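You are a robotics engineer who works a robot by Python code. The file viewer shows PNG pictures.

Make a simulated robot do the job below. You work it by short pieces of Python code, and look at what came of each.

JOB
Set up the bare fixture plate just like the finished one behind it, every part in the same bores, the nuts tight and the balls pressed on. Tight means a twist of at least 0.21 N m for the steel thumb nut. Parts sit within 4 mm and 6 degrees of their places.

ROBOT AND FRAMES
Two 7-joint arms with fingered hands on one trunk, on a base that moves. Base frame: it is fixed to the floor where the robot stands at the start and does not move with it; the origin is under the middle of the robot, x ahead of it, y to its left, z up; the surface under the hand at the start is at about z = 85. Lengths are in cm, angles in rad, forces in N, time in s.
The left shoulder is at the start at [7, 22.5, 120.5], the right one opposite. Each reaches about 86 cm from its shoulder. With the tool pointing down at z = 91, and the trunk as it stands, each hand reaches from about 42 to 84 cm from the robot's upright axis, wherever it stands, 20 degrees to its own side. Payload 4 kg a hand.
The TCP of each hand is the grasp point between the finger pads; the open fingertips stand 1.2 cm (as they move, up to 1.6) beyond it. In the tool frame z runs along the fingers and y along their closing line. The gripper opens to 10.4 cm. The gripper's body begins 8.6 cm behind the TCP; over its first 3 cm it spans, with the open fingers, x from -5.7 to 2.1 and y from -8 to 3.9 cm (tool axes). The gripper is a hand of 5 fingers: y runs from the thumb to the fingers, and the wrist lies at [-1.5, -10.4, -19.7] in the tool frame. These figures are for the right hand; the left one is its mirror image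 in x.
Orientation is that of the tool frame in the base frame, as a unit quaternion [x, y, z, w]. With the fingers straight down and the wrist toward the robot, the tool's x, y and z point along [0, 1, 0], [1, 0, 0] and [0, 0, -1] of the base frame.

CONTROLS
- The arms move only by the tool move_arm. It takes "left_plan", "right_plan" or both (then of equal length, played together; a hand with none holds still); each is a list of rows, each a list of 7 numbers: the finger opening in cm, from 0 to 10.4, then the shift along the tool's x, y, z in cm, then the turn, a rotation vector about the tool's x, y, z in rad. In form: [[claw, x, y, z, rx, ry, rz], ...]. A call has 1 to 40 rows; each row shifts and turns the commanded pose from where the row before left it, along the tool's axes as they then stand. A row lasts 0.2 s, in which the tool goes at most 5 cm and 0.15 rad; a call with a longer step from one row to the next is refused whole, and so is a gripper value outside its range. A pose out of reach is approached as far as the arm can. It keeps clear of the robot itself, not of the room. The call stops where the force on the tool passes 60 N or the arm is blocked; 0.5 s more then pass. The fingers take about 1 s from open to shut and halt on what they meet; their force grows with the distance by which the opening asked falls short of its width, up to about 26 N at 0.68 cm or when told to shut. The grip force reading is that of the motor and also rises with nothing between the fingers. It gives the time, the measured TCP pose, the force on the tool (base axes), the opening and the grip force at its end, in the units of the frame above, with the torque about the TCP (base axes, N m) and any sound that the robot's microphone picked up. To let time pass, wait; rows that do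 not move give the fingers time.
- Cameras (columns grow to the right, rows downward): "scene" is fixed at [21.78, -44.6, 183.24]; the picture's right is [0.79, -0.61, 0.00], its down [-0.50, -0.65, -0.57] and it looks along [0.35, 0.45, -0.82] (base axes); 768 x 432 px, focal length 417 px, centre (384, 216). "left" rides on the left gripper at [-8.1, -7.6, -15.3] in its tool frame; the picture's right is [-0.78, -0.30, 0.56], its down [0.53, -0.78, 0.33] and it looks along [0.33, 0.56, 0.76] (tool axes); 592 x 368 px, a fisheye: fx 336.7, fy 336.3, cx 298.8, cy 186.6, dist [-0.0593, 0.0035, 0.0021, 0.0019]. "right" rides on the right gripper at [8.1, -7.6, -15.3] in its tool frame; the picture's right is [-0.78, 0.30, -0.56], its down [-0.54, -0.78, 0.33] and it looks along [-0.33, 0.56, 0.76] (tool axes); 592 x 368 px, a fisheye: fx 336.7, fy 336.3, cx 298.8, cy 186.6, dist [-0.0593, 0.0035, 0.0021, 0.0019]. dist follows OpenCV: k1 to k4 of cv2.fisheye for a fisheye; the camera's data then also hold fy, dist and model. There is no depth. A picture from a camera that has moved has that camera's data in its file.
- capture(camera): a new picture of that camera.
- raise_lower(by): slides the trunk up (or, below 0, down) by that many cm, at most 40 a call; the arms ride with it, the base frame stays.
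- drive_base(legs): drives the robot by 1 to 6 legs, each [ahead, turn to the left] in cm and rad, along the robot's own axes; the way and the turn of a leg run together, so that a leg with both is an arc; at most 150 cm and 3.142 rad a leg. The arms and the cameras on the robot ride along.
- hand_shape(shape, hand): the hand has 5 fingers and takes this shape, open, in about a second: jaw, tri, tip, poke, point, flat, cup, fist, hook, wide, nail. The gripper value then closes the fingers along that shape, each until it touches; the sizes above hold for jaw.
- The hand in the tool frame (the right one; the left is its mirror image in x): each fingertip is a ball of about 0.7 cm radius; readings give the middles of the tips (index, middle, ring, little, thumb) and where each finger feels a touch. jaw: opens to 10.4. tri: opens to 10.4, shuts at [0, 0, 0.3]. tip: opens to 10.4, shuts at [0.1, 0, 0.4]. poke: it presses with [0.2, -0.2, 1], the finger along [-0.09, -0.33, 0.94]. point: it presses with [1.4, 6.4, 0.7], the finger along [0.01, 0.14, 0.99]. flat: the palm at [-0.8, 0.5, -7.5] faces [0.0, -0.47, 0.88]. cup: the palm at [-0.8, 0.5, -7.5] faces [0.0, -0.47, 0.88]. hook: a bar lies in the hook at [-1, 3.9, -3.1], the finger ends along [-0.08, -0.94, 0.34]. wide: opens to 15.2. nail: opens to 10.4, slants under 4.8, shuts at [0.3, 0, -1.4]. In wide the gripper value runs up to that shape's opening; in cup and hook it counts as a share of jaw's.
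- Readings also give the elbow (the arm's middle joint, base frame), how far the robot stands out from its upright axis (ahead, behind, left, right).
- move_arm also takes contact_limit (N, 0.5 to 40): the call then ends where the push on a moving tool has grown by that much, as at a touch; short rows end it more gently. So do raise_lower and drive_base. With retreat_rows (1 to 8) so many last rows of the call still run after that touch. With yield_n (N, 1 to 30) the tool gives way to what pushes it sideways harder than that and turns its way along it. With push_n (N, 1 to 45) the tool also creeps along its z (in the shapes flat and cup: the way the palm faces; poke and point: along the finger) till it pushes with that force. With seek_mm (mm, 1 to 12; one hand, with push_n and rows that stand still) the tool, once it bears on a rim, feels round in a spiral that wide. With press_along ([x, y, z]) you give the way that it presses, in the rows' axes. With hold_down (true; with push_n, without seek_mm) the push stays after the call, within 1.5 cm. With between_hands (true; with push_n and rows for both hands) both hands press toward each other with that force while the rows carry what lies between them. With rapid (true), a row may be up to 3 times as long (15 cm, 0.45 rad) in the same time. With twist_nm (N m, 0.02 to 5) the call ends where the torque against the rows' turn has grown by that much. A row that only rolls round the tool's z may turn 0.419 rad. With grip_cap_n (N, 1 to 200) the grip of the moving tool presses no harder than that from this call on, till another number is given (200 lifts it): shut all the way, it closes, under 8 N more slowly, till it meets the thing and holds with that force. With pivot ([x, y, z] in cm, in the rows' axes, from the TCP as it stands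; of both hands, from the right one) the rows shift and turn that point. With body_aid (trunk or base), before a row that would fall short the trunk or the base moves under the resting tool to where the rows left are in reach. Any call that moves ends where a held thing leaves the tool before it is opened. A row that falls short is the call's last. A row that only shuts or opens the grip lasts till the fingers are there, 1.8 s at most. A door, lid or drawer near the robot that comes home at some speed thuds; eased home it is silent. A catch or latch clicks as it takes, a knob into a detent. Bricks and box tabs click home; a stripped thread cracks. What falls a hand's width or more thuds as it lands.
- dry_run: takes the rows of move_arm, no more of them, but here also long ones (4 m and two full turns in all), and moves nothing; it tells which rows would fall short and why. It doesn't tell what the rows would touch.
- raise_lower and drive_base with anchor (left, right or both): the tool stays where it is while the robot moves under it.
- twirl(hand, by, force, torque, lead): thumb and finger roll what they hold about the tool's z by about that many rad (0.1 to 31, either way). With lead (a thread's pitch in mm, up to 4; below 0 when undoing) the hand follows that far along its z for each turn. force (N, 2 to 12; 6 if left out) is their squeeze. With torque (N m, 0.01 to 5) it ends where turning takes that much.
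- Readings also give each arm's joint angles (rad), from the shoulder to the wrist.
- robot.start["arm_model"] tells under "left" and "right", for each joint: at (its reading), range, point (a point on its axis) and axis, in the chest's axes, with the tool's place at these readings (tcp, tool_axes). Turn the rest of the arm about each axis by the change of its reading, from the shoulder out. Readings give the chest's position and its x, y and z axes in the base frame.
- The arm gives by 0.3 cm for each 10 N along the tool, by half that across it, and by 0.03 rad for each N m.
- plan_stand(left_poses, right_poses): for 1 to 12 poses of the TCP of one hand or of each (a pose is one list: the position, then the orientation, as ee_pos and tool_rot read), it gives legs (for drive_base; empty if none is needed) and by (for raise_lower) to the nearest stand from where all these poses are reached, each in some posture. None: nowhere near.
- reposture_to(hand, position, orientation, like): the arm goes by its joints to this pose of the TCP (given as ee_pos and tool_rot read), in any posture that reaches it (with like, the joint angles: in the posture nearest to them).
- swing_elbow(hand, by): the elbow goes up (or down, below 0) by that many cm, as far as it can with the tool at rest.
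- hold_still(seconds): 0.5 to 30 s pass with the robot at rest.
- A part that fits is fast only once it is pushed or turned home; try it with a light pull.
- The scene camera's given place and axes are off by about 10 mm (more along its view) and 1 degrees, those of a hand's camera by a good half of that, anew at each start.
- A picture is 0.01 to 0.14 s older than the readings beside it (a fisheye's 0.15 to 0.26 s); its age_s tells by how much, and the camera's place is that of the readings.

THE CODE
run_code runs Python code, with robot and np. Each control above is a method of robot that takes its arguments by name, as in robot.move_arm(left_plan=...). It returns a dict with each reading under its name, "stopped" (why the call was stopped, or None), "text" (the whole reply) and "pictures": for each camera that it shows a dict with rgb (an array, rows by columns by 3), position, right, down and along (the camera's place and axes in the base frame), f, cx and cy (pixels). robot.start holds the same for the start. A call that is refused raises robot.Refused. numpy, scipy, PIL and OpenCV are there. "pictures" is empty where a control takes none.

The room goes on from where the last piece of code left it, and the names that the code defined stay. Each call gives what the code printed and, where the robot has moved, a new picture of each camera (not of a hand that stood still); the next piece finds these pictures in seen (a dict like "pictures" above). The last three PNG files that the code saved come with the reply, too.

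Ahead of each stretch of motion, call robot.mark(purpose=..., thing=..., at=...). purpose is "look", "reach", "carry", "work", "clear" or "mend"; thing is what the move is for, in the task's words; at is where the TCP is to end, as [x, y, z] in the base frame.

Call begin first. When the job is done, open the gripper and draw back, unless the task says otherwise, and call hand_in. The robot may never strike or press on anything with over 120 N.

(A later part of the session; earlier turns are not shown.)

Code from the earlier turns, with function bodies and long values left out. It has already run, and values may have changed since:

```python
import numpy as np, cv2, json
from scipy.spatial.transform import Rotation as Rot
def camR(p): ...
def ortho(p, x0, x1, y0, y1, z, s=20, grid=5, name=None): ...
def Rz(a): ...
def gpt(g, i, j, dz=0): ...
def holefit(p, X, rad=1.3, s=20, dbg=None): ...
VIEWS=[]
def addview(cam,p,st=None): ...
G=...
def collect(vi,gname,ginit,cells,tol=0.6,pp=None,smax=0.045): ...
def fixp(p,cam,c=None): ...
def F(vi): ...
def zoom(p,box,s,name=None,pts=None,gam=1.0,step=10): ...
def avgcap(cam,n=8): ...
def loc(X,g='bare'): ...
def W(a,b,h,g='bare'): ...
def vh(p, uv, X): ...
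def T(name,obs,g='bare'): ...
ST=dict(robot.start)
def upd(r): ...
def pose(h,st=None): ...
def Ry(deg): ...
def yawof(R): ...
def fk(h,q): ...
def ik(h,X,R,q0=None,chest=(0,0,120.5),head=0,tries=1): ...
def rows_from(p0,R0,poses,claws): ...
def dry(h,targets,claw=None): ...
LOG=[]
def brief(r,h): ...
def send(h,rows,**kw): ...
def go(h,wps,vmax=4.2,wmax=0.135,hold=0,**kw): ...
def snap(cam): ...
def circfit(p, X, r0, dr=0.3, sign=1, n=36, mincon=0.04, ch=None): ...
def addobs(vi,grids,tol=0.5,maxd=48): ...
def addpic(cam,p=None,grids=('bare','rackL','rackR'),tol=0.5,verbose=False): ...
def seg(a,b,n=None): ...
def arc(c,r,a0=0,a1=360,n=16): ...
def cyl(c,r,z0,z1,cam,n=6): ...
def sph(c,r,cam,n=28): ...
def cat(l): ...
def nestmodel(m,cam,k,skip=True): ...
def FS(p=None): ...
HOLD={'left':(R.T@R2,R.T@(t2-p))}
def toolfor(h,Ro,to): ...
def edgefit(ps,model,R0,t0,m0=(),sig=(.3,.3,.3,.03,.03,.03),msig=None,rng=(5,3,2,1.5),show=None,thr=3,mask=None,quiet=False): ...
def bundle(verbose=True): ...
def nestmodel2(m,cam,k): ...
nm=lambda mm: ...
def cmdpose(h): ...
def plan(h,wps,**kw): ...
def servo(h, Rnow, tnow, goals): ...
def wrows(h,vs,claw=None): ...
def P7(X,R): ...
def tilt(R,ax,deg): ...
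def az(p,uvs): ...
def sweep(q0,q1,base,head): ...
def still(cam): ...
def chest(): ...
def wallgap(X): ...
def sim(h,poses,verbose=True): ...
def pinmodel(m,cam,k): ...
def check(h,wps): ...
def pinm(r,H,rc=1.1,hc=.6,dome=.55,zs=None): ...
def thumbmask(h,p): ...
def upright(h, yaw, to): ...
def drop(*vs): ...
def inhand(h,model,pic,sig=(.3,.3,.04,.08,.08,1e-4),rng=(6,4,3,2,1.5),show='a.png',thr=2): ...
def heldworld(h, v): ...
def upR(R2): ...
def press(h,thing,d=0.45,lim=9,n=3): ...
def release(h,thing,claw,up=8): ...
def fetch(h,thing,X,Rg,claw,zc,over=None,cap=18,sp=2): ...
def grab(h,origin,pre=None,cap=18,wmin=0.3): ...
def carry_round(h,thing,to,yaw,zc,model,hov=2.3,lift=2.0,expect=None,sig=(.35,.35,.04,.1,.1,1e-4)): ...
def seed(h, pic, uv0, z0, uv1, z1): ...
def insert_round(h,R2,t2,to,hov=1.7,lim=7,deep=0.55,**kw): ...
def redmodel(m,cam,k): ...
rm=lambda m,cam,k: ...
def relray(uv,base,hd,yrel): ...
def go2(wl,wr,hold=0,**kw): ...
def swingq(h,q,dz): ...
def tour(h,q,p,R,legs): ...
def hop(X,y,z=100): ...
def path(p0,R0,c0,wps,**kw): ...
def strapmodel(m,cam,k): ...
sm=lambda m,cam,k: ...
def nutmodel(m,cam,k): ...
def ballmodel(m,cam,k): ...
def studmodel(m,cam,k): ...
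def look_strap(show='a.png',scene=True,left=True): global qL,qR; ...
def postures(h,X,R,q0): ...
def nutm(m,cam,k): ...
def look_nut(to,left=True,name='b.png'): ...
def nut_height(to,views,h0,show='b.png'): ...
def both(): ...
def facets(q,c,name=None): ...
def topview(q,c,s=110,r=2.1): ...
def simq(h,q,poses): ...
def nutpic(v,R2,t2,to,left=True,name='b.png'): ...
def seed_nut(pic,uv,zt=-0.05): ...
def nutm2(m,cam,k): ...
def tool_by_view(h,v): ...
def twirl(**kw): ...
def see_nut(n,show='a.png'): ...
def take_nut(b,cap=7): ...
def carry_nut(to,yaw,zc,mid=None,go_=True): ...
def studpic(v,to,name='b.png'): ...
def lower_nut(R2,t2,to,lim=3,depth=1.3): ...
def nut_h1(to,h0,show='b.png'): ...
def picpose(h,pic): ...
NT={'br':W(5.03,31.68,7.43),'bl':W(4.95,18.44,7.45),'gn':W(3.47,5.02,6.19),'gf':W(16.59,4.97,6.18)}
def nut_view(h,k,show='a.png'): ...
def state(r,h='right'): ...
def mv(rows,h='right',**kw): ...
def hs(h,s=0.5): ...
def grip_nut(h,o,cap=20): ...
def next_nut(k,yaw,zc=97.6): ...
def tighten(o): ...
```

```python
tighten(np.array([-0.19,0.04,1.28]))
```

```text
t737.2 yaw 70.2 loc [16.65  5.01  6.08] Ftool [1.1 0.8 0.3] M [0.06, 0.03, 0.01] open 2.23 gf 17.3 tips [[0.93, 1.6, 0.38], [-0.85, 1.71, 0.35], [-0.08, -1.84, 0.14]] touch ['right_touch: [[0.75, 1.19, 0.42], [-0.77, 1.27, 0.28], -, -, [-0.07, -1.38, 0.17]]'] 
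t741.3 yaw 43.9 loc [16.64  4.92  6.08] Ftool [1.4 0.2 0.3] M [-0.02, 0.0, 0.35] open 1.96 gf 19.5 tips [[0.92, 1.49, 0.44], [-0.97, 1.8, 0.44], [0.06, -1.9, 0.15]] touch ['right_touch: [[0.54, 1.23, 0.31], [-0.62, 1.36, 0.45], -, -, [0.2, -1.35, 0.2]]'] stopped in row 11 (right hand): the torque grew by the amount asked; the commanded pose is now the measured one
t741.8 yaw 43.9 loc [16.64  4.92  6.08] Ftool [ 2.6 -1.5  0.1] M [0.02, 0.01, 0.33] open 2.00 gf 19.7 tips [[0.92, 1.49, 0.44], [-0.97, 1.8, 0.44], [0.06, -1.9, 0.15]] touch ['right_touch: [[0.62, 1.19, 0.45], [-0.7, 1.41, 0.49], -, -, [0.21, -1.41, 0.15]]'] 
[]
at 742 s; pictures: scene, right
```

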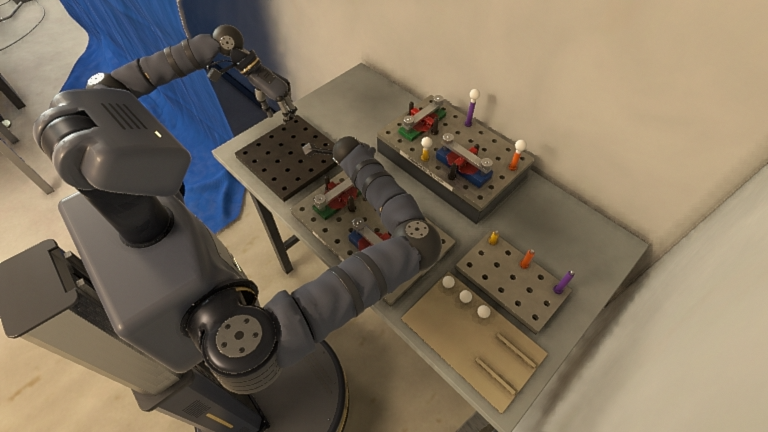

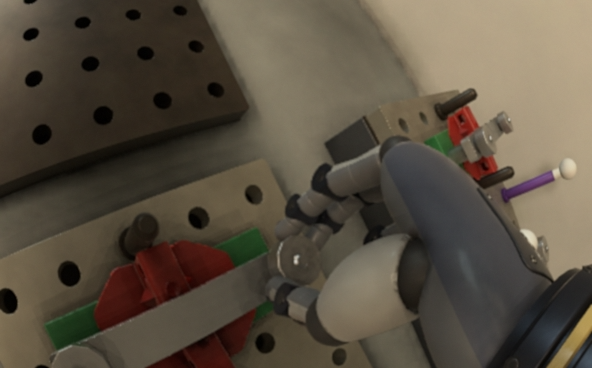

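```python
import linecache
ks=sorted([k for k in linecache.cache if k.startswith('code')],key=lambda s:int(s[4:]))
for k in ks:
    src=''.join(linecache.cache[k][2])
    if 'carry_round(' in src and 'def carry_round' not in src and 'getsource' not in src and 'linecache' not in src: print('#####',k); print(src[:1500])
POST={'yellow':W(10,0,0,'rackR'),'orange':W(10,10,0,'rackR'),'purple':W(10,20,0,'rackR')}
DEST={'yellow':W(0,15,0),'orange':W(15,35,0),'purple':W(20,15,0)}
print(POST,DEST,G)
```

```text
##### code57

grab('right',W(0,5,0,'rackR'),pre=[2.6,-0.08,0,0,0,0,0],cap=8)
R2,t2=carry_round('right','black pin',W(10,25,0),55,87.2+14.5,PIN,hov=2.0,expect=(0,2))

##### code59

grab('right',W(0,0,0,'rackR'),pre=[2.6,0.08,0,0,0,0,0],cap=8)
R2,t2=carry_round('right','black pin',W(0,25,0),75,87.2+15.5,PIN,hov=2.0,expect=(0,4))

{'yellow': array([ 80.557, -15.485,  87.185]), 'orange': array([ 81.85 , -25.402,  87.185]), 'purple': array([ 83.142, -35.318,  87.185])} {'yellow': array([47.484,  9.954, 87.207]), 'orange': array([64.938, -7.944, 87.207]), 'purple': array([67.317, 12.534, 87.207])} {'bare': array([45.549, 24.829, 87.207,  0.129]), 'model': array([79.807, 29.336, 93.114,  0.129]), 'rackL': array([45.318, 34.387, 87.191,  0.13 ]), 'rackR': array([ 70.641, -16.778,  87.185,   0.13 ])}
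at 742 s; pictures: none, as the robot has not moved
```

```python
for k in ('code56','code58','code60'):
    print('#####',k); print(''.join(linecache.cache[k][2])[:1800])
pc,Rc=cmdpose('right'); print(ST['right_joint angles'],ST['right_elbow'])
GH={'yellow':3.3,'orange':4.3,'purple':5.3}
for c_ in ('purple','orange','yellow'):
  for yaw in (-20,0,20,40):
    X=POST[c_]+[0,0,GH[c_]]
    wp=[(np.r_[pc[:2],99],Rc,3.6,3),(np.array([66,-5,101]),Ry(25),3.6,8),(np.r_[X[:2],101],Ry(yaw),3.6,3),(X,Ry(yaw),3.6,0,2)]
    print(c_,yaw,end=' '); check('right',wp)
```

```text
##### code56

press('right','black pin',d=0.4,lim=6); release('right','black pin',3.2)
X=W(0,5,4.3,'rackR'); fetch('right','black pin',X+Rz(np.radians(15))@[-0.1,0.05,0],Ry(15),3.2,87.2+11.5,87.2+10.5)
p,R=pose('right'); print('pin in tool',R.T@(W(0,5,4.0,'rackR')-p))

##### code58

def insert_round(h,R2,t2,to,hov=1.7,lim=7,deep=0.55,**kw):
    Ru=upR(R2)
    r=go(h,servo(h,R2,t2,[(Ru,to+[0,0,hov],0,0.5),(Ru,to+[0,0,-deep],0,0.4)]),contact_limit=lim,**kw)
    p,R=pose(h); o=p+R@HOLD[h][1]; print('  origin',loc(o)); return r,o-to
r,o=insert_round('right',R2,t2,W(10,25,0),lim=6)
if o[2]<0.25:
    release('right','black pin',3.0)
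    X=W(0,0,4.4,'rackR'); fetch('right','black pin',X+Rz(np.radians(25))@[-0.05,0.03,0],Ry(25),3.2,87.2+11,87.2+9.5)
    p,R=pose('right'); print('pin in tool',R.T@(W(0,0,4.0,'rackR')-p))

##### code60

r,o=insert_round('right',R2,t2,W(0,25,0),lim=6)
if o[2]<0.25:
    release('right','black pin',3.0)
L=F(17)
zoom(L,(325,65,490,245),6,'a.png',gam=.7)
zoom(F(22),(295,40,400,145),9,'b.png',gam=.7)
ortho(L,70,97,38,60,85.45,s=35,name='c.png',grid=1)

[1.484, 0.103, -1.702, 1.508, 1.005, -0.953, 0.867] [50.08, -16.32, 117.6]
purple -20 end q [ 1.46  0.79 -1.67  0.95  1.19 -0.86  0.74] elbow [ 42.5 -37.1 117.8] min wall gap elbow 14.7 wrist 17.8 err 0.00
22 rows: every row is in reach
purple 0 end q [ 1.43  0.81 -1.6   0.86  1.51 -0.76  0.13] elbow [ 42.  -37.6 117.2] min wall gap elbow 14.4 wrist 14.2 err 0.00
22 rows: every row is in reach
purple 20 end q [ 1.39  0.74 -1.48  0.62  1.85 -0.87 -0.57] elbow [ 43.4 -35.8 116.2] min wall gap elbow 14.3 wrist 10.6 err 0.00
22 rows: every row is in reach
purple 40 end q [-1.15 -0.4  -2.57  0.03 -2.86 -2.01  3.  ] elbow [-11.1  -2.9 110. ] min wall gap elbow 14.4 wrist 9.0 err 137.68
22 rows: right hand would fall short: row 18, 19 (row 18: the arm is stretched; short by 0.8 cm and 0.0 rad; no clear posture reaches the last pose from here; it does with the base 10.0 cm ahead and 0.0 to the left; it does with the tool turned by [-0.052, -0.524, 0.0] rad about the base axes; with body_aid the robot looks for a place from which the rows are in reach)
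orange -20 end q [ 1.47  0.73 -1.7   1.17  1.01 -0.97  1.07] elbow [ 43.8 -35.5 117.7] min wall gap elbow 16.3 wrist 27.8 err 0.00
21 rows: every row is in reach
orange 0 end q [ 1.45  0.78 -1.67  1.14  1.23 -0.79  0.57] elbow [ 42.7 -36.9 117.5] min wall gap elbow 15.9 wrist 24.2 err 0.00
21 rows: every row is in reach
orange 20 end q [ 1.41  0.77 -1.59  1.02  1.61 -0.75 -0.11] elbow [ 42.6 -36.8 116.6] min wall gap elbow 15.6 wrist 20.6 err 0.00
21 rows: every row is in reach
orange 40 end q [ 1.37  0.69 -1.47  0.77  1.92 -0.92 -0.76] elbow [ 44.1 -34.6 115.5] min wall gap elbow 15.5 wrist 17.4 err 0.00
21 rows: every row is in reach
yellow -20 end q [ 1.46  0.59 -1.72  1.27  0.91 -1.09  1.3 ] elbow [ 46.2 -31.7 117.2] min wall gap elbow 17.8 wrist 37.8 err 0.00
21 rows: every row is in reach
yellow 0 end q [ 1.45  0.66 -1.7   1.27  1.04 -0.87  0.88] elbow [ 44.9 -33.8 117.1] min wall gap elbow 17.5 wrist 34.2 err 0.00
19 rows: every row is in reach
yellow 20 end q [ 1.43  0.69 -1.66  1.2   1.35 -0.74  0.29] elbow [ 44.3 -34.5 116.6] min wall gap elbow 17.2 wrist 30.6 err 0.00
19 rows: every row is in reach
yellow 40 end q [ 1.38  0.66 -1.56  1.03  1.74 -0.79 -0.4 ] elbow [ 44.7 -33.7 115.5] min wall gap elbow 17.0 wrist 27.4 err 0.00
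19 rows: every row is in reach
at 742 s; pictures: scene
```

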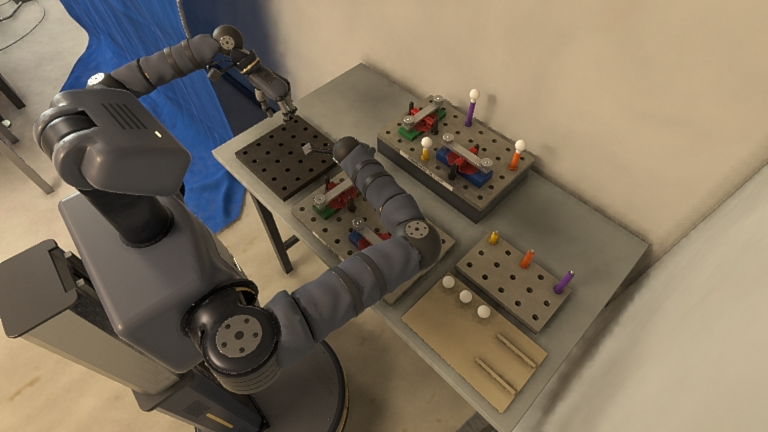

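```python
robot.mark(purpose='clear',thing='thumb nut',at=(pose('right')[0]+[0,0,2.5]).tolist())
r=mv([[4.2,0,0,0,0,0,0]])
pc,Rc=cmdpose('right')
c_='yellow'; X=POST[c_]+[0,0,GH[c_]]
robot.mark(purpose='reach',thing='yellow post',at=X.tolist())
wp=[(np.r_[pc[:2],98],Rc,4.0,2),(np.array([68,-10,98.5]),Ry(30),3.6,6),(np.r_[X[:2],96],Ry(25),3.6,2),(X,Ry(25),3.6,0,2)]
ps_,cs=path(pc,Rc,4.2,wp); print(np.array([p_[0] for p_ in ps_]).round(1))
if check('right',wp):
    r=go('right',wp,hold=3)
    HB={'yellow':4.0,'orange':6.0,'purple':8.8}
    def postm(H): return pinm(0.8,H,dome=0)
    def see_post(c_):
        pic=snap('right'); v=addpic('right',pic); q=fixp(pic,'right')
        _,b,_=edgefit([q],postm(HB[c_]),np.eye(3),POST[c_],sig=(.3,.3,.1,.005,.005,1e-4),rng=(5,3,2,1.5),show='a.png',mask=thumbmask('right',q),thr=2)
        pp,R=picpose('right',pic); o=R.T@(b-pp); print('post origin in tool',o); return v,b,o
    v,b,o=see_post(c_)
```

```text
t743.3 yaw 43.3 loc [16.59  4.97  6.03] Ftool [ 0.8 -0.3 -0.1] M [-0.02, 0.0, -0.02] open 4.29 gf 0.1 tips [[0.82, 2.77, 0.4], [-0.93, 2.8, 0.44], [-0.02, -2.94, 0.27]] touch [] 
[[ 62.6  22.1  94.4]
 [ 62.7  21.9  97.1]
 [ 63.3  18.4  98.1]
 [ 63.9  14.4  98.1]
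 [ 64.6  10.5  98.2]
 [ 65.2   6.5  98.2]
 [ 65.9   2.5  98.3]
 [ 66.6  -1.4  98.4]
 [ 67.3  -5.4  98.4]
 [ 69.   -9.   98.2]
 [ 71.9 -11.6  97.7]
 [ 75.5 -13.3  97. ]
 [ 78.7 -14.7  96.4]
 [ 80.3 -15.4  95.2]
 [ 80.6 -15.5  93.4]
 [ 80.6 -15.5  91.5]
 [ 80.6 -15.5  90.5]]
end q [ 1.43  0.69 -1.66  1.17  1.46 -0.72  0.12] elbow [ 44.4 -34.5 116.6] min wall gap elbow 15.9 wrist 29.7 err 0.00
17 rows: every row is in reach
right t747.5 pos [ 80.67 -15.41  90.41] loc [29.64 44.43  3.2 ] yaw 24.91 tilt [ 0.25 -0.03] F [-0.2, -0.5, -0.4] M [0.0, 0.0, 0.01] open 3.59 gf 0.0  right joints allow a turn about the tool's z of: [1.92, -0.873]
view 64 {'bare': 1, 'rackL': 0, 'rackR': 1}
d [-0.002 -0.064  0.097  0.003  0.001  0.   ]
fit dx [-0.217 -0.04   0.11 ] deg [ 0.153 -0.22  -0.   ] m [] | sd [0.028 0.014 0.056] [0.198 0.244 0.006] n [69] med px 0.14
post origin in tool [ 0.142 -0.117  3.062]
at 747 s; pictures: scene, right, a.png
```

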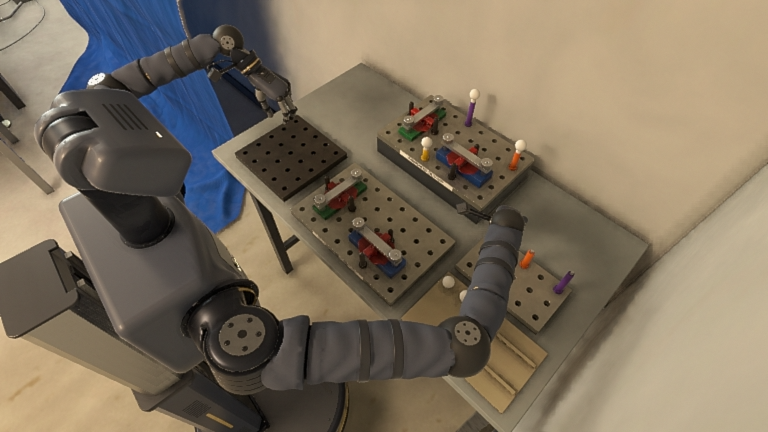

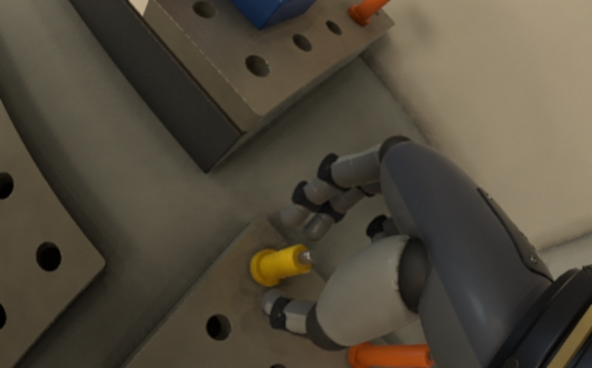

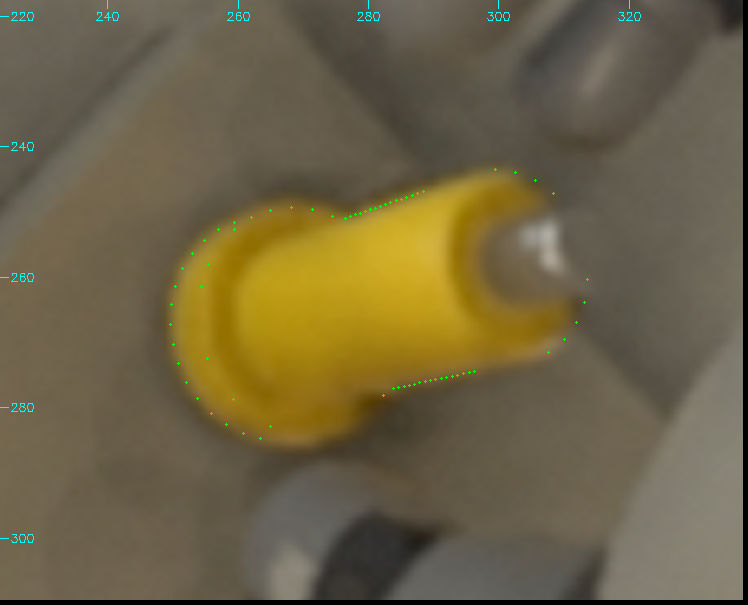

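```python
def carry_round(h,thing,to,yaw,zc,model,hov=2.3,lift=2.0,expect=None,sig=(.35,.35,.04,.1,.1,1e-4),mids=(),go_=True):
    H0=HOLD[h]
    if expect is not None:
        Q=Rot.from_rotvec(np.radians([expect[1],-expect[0],0])).as_matrix(); HOLD[h]=(Q@HOLD[h][0],Q@HOLD[h][1])
    pT,RT=upright(h,yaw,to+[0,0,hov]); pc,Rc=cmdpose(h)
    wp=[(pc+[0,0,lift],Rc,0,0,0.9)]+(list(mids) if mids else [(np.r_[pc[:2],zc],Rc,0,4)])+[(np.r_[pT[:2],zc],RT,0,3),(pT,RT,0,0,2)]
    ok=check(h,wp)
    if not go_ or not ok:
        HOLD[h]=H0
        if go_: raise Exception('not in reach')
        return np.array([p_[0] for p_ in path(pc,Rc,0,wp)[0]])
    robot.mark(purpose='carry',thing=thing,at=(to+[0,0,HOLD[h][1][2]]).tolist())
    r=go(h,wp,hold=3)
    if r['stopped']: raise Exception('stopped')
    pic=snap(h); v=addpic(h,pic); inhand(h,model,pic,sig=sig,rng=(8,6,4,3,2,1.5)); return heldworld(h,v)
r=mv([[2.8,0.12,-0.17,0,0,0,0],[0,0,0,0,0,0,0],[0,0,0,0,0,0,0]],grip_cap_n=8)
p,R=pose('right'); HOLD['right']=(R.T,np.array([0.02,0.05,3.06]))
inhand('right',postm(4.0),snap('right'),sig=(.2,.2,.05,.05,.05,1e-4),rng=(4,3,2,1.5))
pc,Rc=cmdpose('right')
mids=[(np.r_[pc[:2],96],Rc,0,2),(np.array([68,-9,101]),Ry(45),0,6)]
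print(carry_round('right','yellow post',DEST[c_],95,101,postm(4.0),hov=2.0,expect=(0,2),mids=mids,go_=False).round(1))
```

```text
t749.7 yaw 24.9 loc [29.31 44.51  3.14] Ftool [ 0.2  0.1 -0.1] M [0.02, 0.02, 0.01] open 0.79 gf 5.7 tips [[0.91, 1.01, 0.38], [-0.88, 1.08, 0.45], [0.12, -1.22, 0.3]] touch ['right_touch: [[0.62, 0.63, 0.42], [-0.57, 0.71, 0.39], -, -, [0.07, -0.63, 0.25]]'] 
fit dx [-0.031  0.027 -0.012] deg [ 0.303 -2.941  0.   ] m [] | sd [0.025 0.013 0.048] [0.345 0.474 0.006] n [50] med px 0.36
  in tool [0.057 0.033 3.072] axis deg [ 0.832 -2.574]
end q [ 1.42  0.55 -1.68  2.02  1.5  -0.83 -0.19] elbow [ 46.7 -30.6 116. ] min wall gap elbow 15.4 wrist 29.8 err 0.00
20 rows: every row is in reach
[[ 80.3 -15.5  91.3]
 [ 80.3 -15.5  92.2]
 [ 80.3 -15.5  93.4]
 [ 79.8 -15.2  95.9]
 [ 76.9 -13.7  97.4]
 [ 73.5 -11.9  98.8]
 [ 70.2 -10.  100. ]
 [ 67.   -7.8 100.7]
 [ 64.4  -5.6 101. ]
 [ 61.4  -2.9 101. ]
 [ 58.5  -0.1 101. ]
 [ 55.5   2.7 101. ]
 [ 52.5   5.5 101. ]
 [ 49.6   8.1 101. ]
 [ 48.5   9.2 100.6]
 [ 47.7  10.   99.1]
 [ 47.6  10.1  97.1]
 [ 47.6  10.1  95.2]
 [ 47.6  10.1  93.3]
 [ 47.6  10.1  92.3]]
at 750 s; pictures: scene, right, a.png
```

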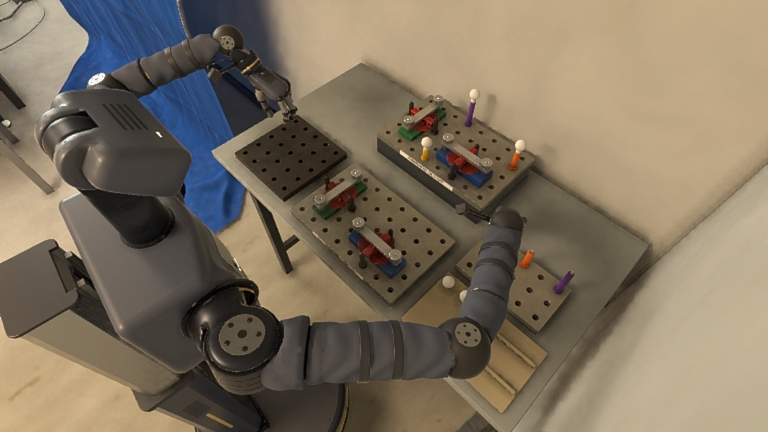

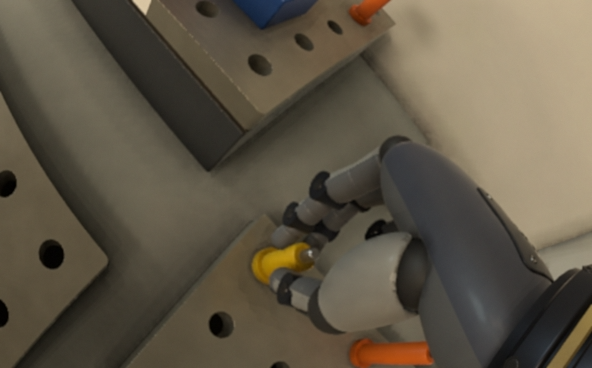

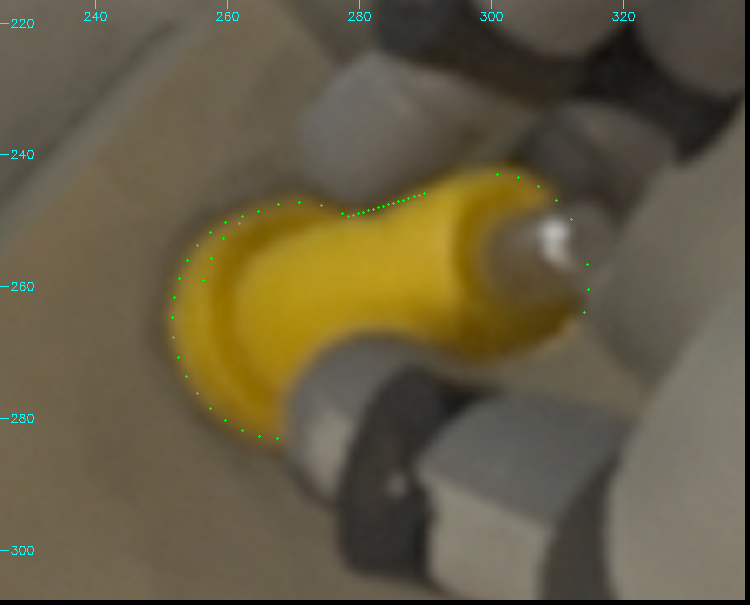

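```python
def postg(m,cam,k):
    H,rt,rs,hc,rb=m[:5]; d=np.degrees(np.arctan2(cam[1],cam[0]))
    return cat([cyl([0,0],.8,1.5,H-.3,cam,16),arc([0,0,0],1.1,d-85,d+85,18),arc([0,0,hc],1.1,d+70,d+125,7),arc([0,0,hc],1.1,d-125,d-70,7),
                arc([0,0,H],rt,d-65,d+65,12),arc([0,0,H],rs,d-95,d+95,14),arc([0,0,hc],rb,d-70,d+70,12),arc([0,0,H],rt,d+95,d+130,4),arc([0,0,H],rt,d-130,d-95,4)])
q=fixp(VIEWS[64]['p'],'right')
_,bb,mY=edgefit([q],postg,np.eye(3),b,m0=[4.0,.78,.47,.6,.8],msig=[.1,.05,.05,.05,.03],sig=(.1,.1,.05,.002,.002,1e-4),rng=(2,1.5,1.2),show='b.png',thr=2)
def postm(H): return lambda m,cam,k:postg([H,*mY[1:]],cam,k)
p,R=pose('right'); HOLD['right']=(R.T,np.array([0.02,0.05,3.06]))
inhand('right',postm(mY[0]),snap('right'),sig=(.2,.2,.05,.05,.05,1e-4),rng=(3,2,1.5,1.2))
```

```text
fit dx [-0.019 -0.     0.032] deg [ 0.035 -0.038 -0.   ] m [3.788 0.822 0.46  0.678 0.779] | sd [0.021 0.011 0.043] [0.1   0.111 0.006] n [102] med px 0.17
fit dx [-0.068  0.037 -0.002] deg [ 0.687 -0.548 -0.   ] m [] | sd [0.024 0.012 0.047] [0.23  0.269 0.006] n [66] med px 0.22
  in tool [0.082 0.004 3.061] axis deg [-0.524 -0.566]
at 750 s; pictures: b.png, a.png
```

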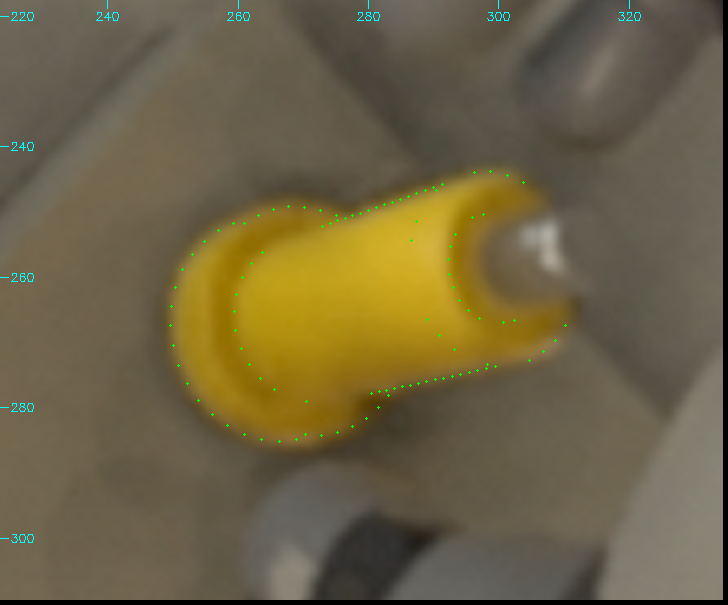

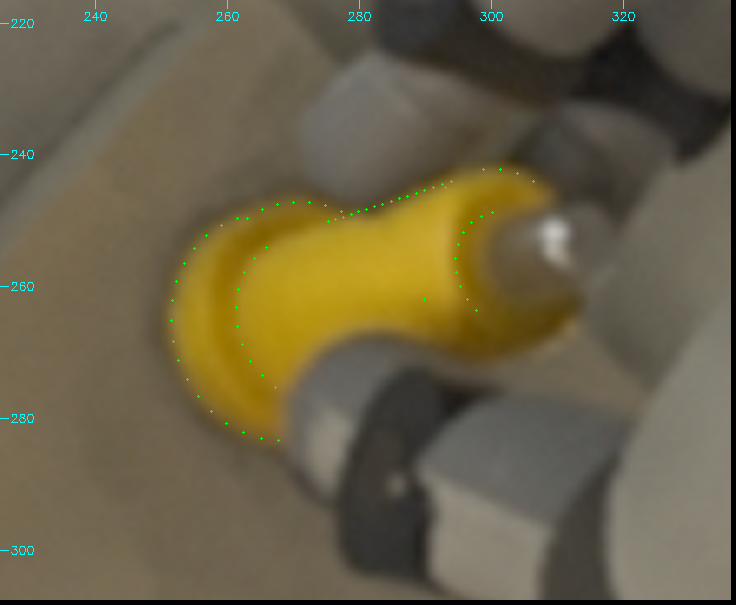

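```python
_,bb,mY=edgefit([q],postg,np.eye(3),b,m0=[4.2,.75,.47,.65,.79],msig=[.06,.04,.04,.05,.03],sig=(.1,.1,.05,.002,.002,1e-4),rng=(1.5,1.2,1.2),show='b.png',thr=2)
p,R=pose('right'); HOLD['right']=(R.T,np.array([0.05,0.02,3.06]))
inhand('right',postm(mY[0]),snap('right'),sig=(.2,.2,.05,.05,.05,1e-4),rng=(2,1.5,1.2))
```

```text
fit dx [-0.014 -0.003  0.019] deg [ 0.061 -0.045  0.   ] m [4.129 0.681 0.393 0.699 0.785] | sd [0.021 0.011 0.042] [0.094 0.109 0.006] n [109] med px 0.17
fit dx [-0.012  0.013 -0.027] deg [ 0.226 -0.965 -0.   ] m [] | sd [0.023 0.012 0.046] [0.169 0.221 0.006] n [80] med px 0.24
  in tool [0.067 0.014 3.087] axis deg [ 0.07  -0.751]
at 750 s; pictures: b.png, a.png
```

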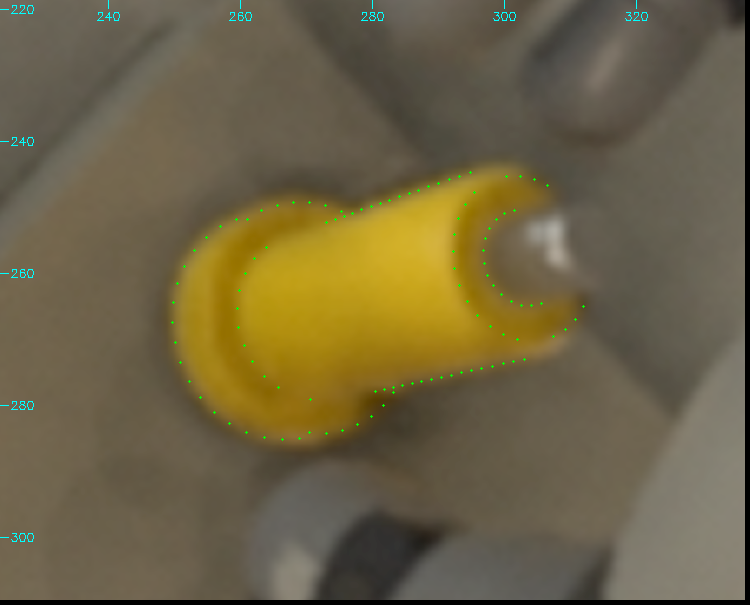

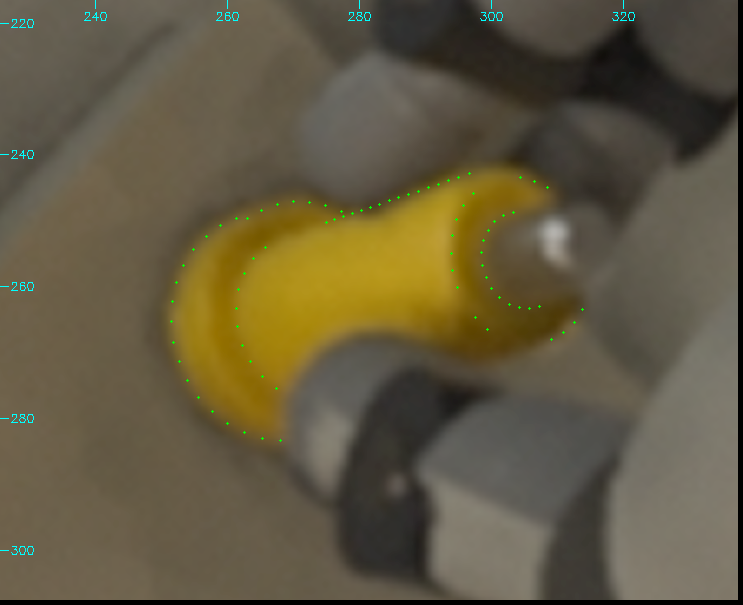

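```python
HB={'yellow':mY[0],'orange':mY[0]+2.08,'purple':mY[0]+4.85}
R2,t2=carry_round('right','yellow post',DEST[c_],95,101,postm(HB[c_]),hov=2.0,expect=(0,2),mids=mids)
print(ST['right_elbow'])
```

```text
end q [ 1.41  0.57 -1.68  2.03  1.49 -0.8  -0.2 ] elbow [ 46.3 -31.3 115.7] min wall gap elbow 15.4 wrist 29.8 err 0.00
20 rows: every row is in reach
right t754.5 pos [47.48 10.09 92.34] loc [ 0.02 14.87  5.13] yaw 95.04 tilt [-0.16  1.14] F [-0.3, -0.2, -1.0] M [0.0, 0.01, -0.03] open 0.82 gf 8.2  right_touch: [[0.56, 0.68, 0.41], [-0.54, 0.62, 0.42], -, -, [0.0, -0.54, 0.29]] | right joints allow a turn about the tool's z of: [2.618, -3.142]
view 65 {'bare': 5, 'rackL': 0, 'rackR': 0}
d [-0.006  0.035  0.097 -0.001  0.001  0.001]
fit dx [-0.096 -0.007 -0.007] deg [ 0.245  1.136 -0.   ] m [] | sd [0.025 0.012 0.038] [0.181 0.253 0.006] n [78] med px 0.37
  in tool [ 0.101 -0.184  3.091] axis deg [-0.63   2.176]
  held at [-0.016 14.967  1.959] lean deg [ 0.681 -0.995]  shift by view [ 0.074  0.022 -0.08 ]
[46.2, -31.43, 116.37]
at 755 s; pictures: scene, right, a.png
```

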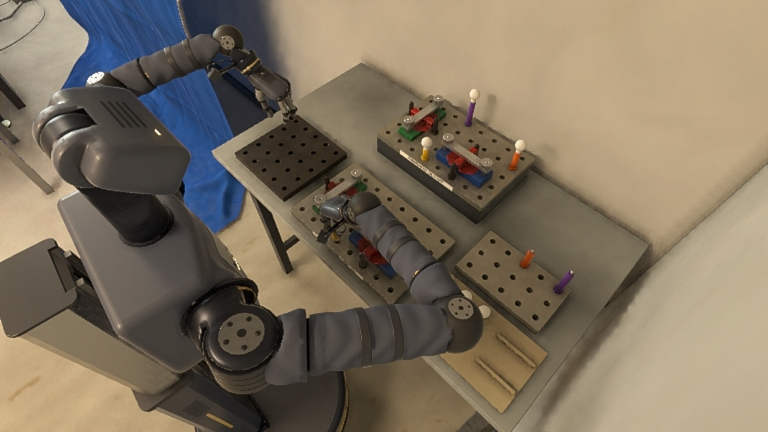

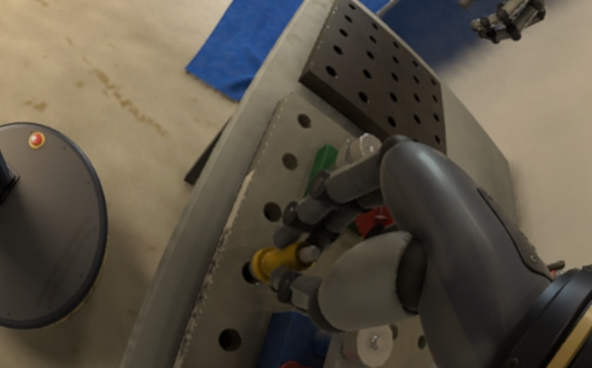

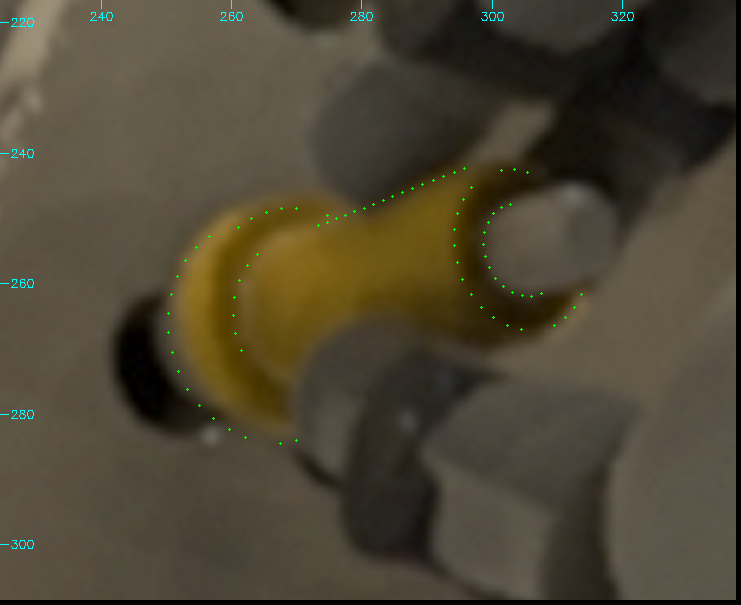

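```python
def chroma(pic,kind):
    a=pic['rgb'].astype(float); r_,g_,b_=a[...,0],a[...,1],a[...,2]; s=a.sum(2)/3+15
    c={'yellow':((r_+g_)/2-b_),'orange':(r_-b_),'purple':((r_+b_)/2-g_)}[kind]/s
    q=dict(pic); q['rgb']=np.repeat(np.clip(40+130*c,0,255)[...,None],3,2).astype(np.uint8); return q
def posts(H):
    def f(m,cam,k):
        d=np.degrees(np.arctan2(cam[1],cam[0])); hc=mY[3]
        return cat([cyl([0,0],.8,1.5,H-.2,cam,16),arc([0,0,0],1.1,d-85,d+85,18),arc([0,0,hc],1.1,d+90,d+125,6),arc([0,0,hc],1.1,d-125,d-90,6),arc([0,0,H],mY[2],d-95,d+95,14)])
    return f
pic=VIEWS[65]['p']; HOLD['right']=(np.diag([1.,-1,-1]),np.array([0.05,0.05,3.08]))
inhand('right',posts(HB[c_]),chroma(pic,'yellow'),sig=(.2,.2,.03,.05,.05,1e-4),rng=(3,2,1.5,1.2)); R2,t2=heldworld('right',65)
q=F(65); to=DEST[c_]
zoom(q,(225,190,335,310),7,'b.png',pts=np.vstack([arc(to,.72,n=24)[0],arc(W(0,10,0),.72,n=24)[0],posts(HB[c_])(None,R2.T@(q['position']-t2),0)[0]@R2.T+t2,arc([0,0,-1.3],.6,n=20)[0]@R2.T+t2]),gam=.6)
print('dowel end',loc(t2-1.3*R2[:,2]))
```

```text
fit dx [-0.063  0.045  0.002] deg [-0.749  1.38   0.   ] m [] | sd [0.017 0.016 0.03 ] [0.214 0.258 0.006] n [45] med px 0.26
  in tool [-0.013  0.005  3.078] axis deg [ 1.38  -0.749]
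  held at [ 0.106 14.783  1.976] lean deg [-1.451  1.842]  shift by view [ 0.074  0.022 -0.08 ]
dowel end [ 0.139 14.742  0.677]
at 755 s; pictures: a.png, b.png
```

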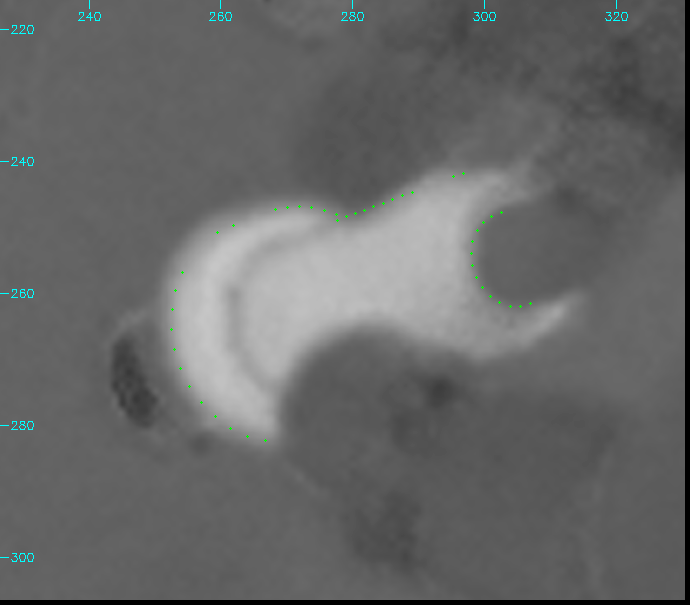

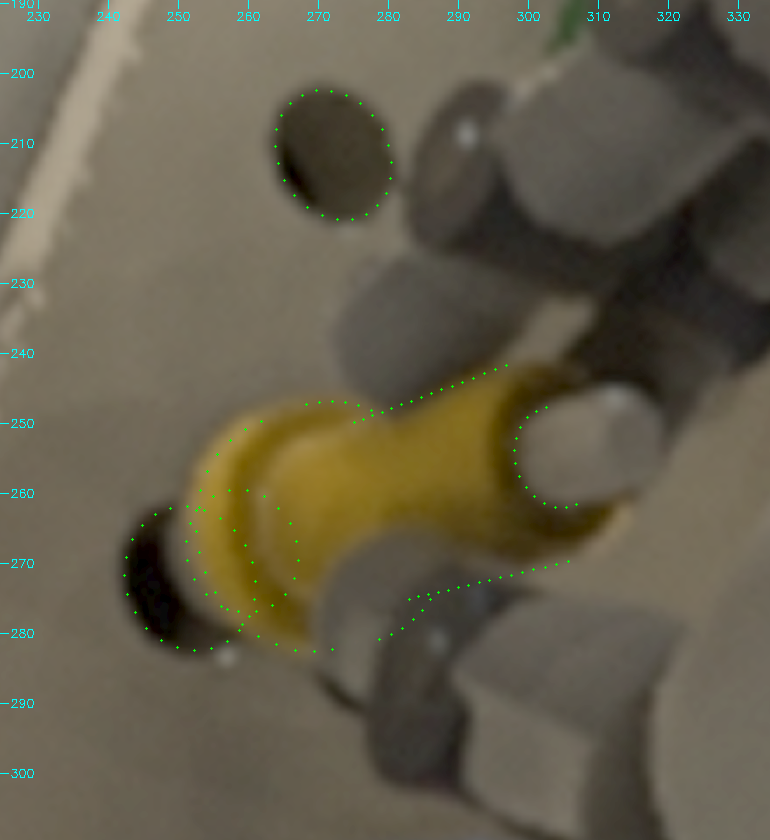

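```python
def postd(H):
    f0=posts(H)
    def f(m,cam,k):
        if k==0: return f0(m,cam,k)
        d=np.degrees(np.arctan2(cam[1],cam[0])); return arc([0,0,-m[0]],m[1],d-50,d+50,12)
    return f
q=F(65); qc=chroma(q,'yellow')
p,R=pose('right'); tm=thumbmask('right',fixp(pic,'right'))
Rf,tf,mf=edgefit([qc,q],postd(HB[c_]),R2,t2+[0,-0.05,0],m0=[1.5,.58],msig=[.2,.02],sig=(.2,.2,.04,.05,.05,1e-4),rng=(3,2,1.5,1.2),show='a.png',mask=tm,thr=2)
print(loc(tf),np.degrees(Rz(G['bare'][3]).T@Rf[:,2])[:2]*[1,-1],'end',loc(tf-mf[0]*Rf[:,2]))
```

```text
fit dx [ 0.004 -0.045  0.003] deg [ 0.028 -0.071  0.   ] m [1.741 0.594] | sd [0.018 0.017 0.039] [0.198 0.234 0.006] n [47, 12] med px 0.25
[ 0.097 14.788  1.98 ] [-1.379  1.816] end [ 0.139 14.733  0.241]
at 755 s; pictures: a.png
```

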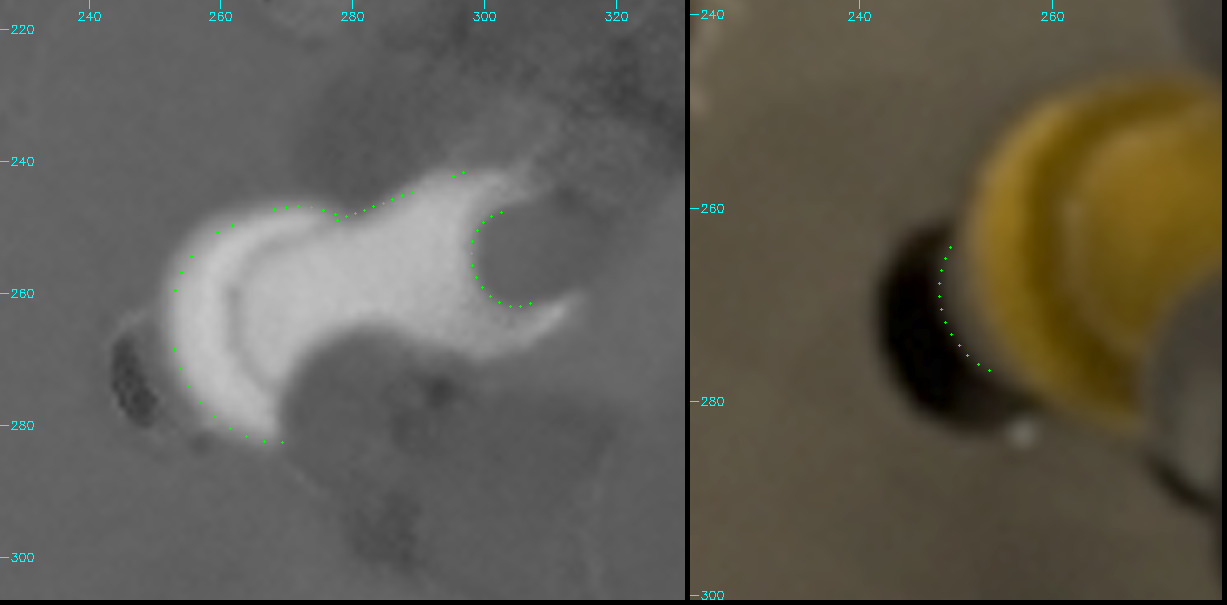

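```python
R2=Rot.from_rotvec(0.75*Rot.from_matrix(Rf@upR(Rf).T).as_rotvec()).as_matrix()@upR(Rf); t2=W(0.06,14.83,1.98)
r,o=insert_round('right',R2,t2,to,hov=1.9,lim=6,deep=0.4,hold=2)
pic=snap('right'); v=addpic('right',pic); inhand('right',posts(HB[c_]),chroma(pic,'yellow'),sig=(.2,.2,.1,.05,.05,1e-4),rng=(3,2,1.5,1.2)); R2,t2=heldworld('right',v)
```

```text
right t756.9 pos [47.55  9.96 90.15] loc [ 0.07 15.    2.94] yaw 94.82 tilt [-1.25 -0.17] F [-0.4, -1.1, 1.8] M [0.03, 0.0, 0.0] open 0.91 gf 7.9 STOPPED: stopped in row 9 (right hand): the force on the tool changed by as much as was asked; the commanded pose now lies on the row's line, as far along as the tool got right_touch: [[0.47, 0.67, 0.39], [-0.59, 0.67, 0.46], -, -, [0.01, -0.68, 0.35]] | right joints allow a turn about the tool's z of: [2.793, -2.967] | stopped in row 9 (right hand): the force on the tool changed by as much as was asked; the commanded pose now lies on the row's line, as far along as the tool got
  origin [ 0.015 14.996 -0.135]
view 66 {'bare': 3, 'rackL': 0, 'rackR': 0}
d [ 0.037  0.018  0.017 -0.002  0.002  0.001]
fit dx [-0.005 -0.065 -0.003] deg [ 0.604  0.77  -0.   ] m [] | sd [0.03  0.029 0.083] [0.253 0.297 0.006] n [51] med px 0.30
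  in tool [-0.018  0.07   3.08 ] axis deg [ 2.149 -0.145]
  held at [ 0.119 14.942 -0.124] lean deg [-0.988  0.04 ]  shift by view [ 0.095 -0.003  0.015]
at 757 s; pictures: scene, right, a.png
```

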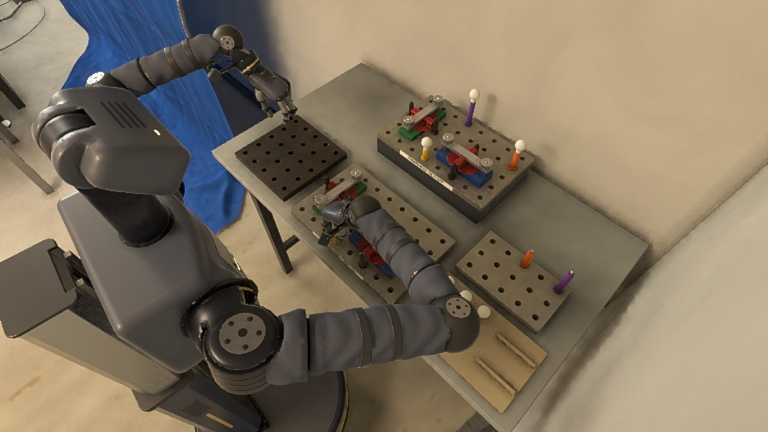

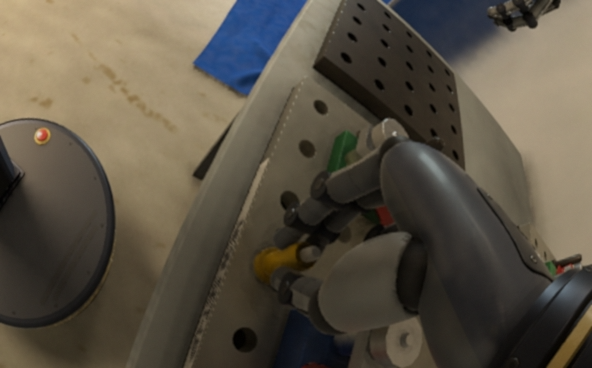

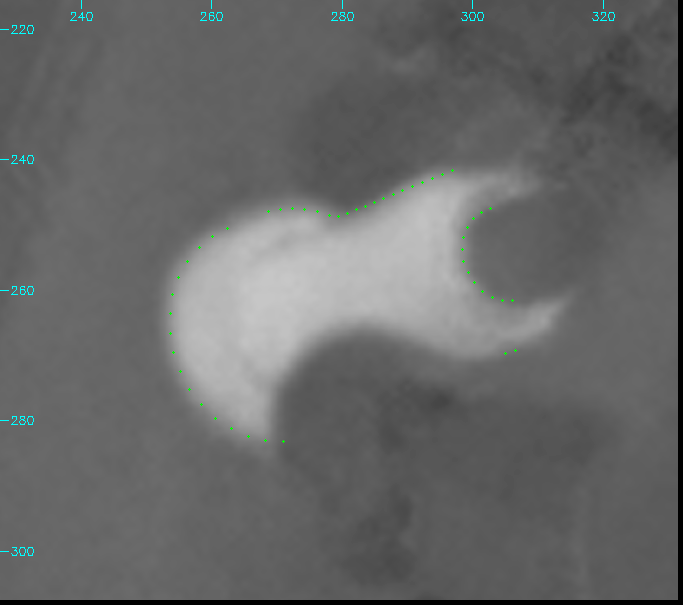

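```python
release('right','yellow post',3.2)
pc,Rc=cmdpose('right')
c_='purple'; X=POST[c_]+[-0.2,-0.05,GH[c_]+0.15]
wp=[(np.r_[pc[:2],99],Rc,3.4,2),(np.array([68,-16,100]),Ry(30),3.6,8),(np.r_[X[:2],100.5],Ry(-5),3.6,1.5),(X,Ry(-5),3.6,0,2)]
ps_,cs=path(pc,Rc,3.2,wp); print(np.array([p_[0] for p_ in ps_]).round(1))
def see_post(c_):
    pic=snap('right'); q=fixp(pic,'right'); tm=thumbmask('right',q); mk=lambda k,uv:tm(k,uv)&(uv[:,0]<311)
    _,b,_=edgefit([chroma(q,c_)],posts(HB[c_]),np.eye(3),POST[c_],sig=(.3,.3,.1,.005,.005,1e-4),rng=(6,4,3,2,1.5),show='a.png',mask=mk,thr=2)
    pp,R=picpose('right',pic); o=R.T@(b-pp); print('post origin in tool',o); return b,o
if check('right',wp):
    robot.mark(purpose='reach',thing='purple post',at=X.tolist())
    r=go('right',wp,hold=3); print(ST['right_elbow'])
    b,o=see_post(c_)
```

```text
right t758.3 pos [47.57  9.99 90.12] loc [ 0.1  14.97  2.91] yaw 94.82 tilt [-1.25 -0.17] F [0.1, 0.3, -0.3] M [-0.04, 0.0, -0.03] open 3.24 gf 0.1  right joints allow a turn about the tool's z of: [2.793, -2.967]
[[ 47.6  10.   91.4]
 [ 47.6  10.   94.1]
 [ 47.7   9.8  98. ]
 [ 49.3   7.7  99.1]
 [ 51.7   4.8  99.2]
 [ 54.    1.8  99.3]
 [ 56.4  -1.2  99.4]
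 [ 58.7  -4.2  99.5]
 [ 61.1  -7.2  99.7]
 [ 63.4 -10.2  99.8]
 [ 65.6 -13.   99.9]
 [ 67.7 -15.7 100. ]
 [ 70.2 -18.9 100.1]
 [ 72.7 -22.1 100.2]
 [ 75.2 -25.3 100.2]
 [ 77.7 -28.5 100.3]
 [ 80.1 -31.7 100.4]
 [ 82.2 -34.3 100.5]
 [ 82.9 -35.3  99.4]
 [ 82.9 -35.4  97.5]
 [ 82.9 -35.4  95.5]
 [ 82.9 -35.4  93.6]
 [ 82.9 -35.4  92.6]]
end q [ 1.44  0.82 -1.63  0.92  1.4  -0.77  0.31] elbow [ 41.9 -37.9 117.7] min wall gap elbow 12.7 wrist 15.1 err 0.00
23 rows: every row is in reach
right t763.6 pos [ 82.92 -35.36  92.51] loc [29.32 64.49  5.3 ] yaw -4.94 tilt [-0.08  0.08] F [0.0, -0.9, -0.7] M [0.02, 0.0, 0.01] open 3.55 gf 0.0  right joints allow a turn about the tool's z of: [1.222, -0.524]
[41.59, -37.99, 117.15]
fit dx [-0.174 -0.119  0.038] deg [-0.085  0.315 -0.   ] m [] | sd [0.022 0.031 0.073] [0.238 0.199 0.006] n [52] med px 0.26
post origin in tool [-0.106  0.192  5.225]
at 764 s; pictures: scene, right, a.png
```

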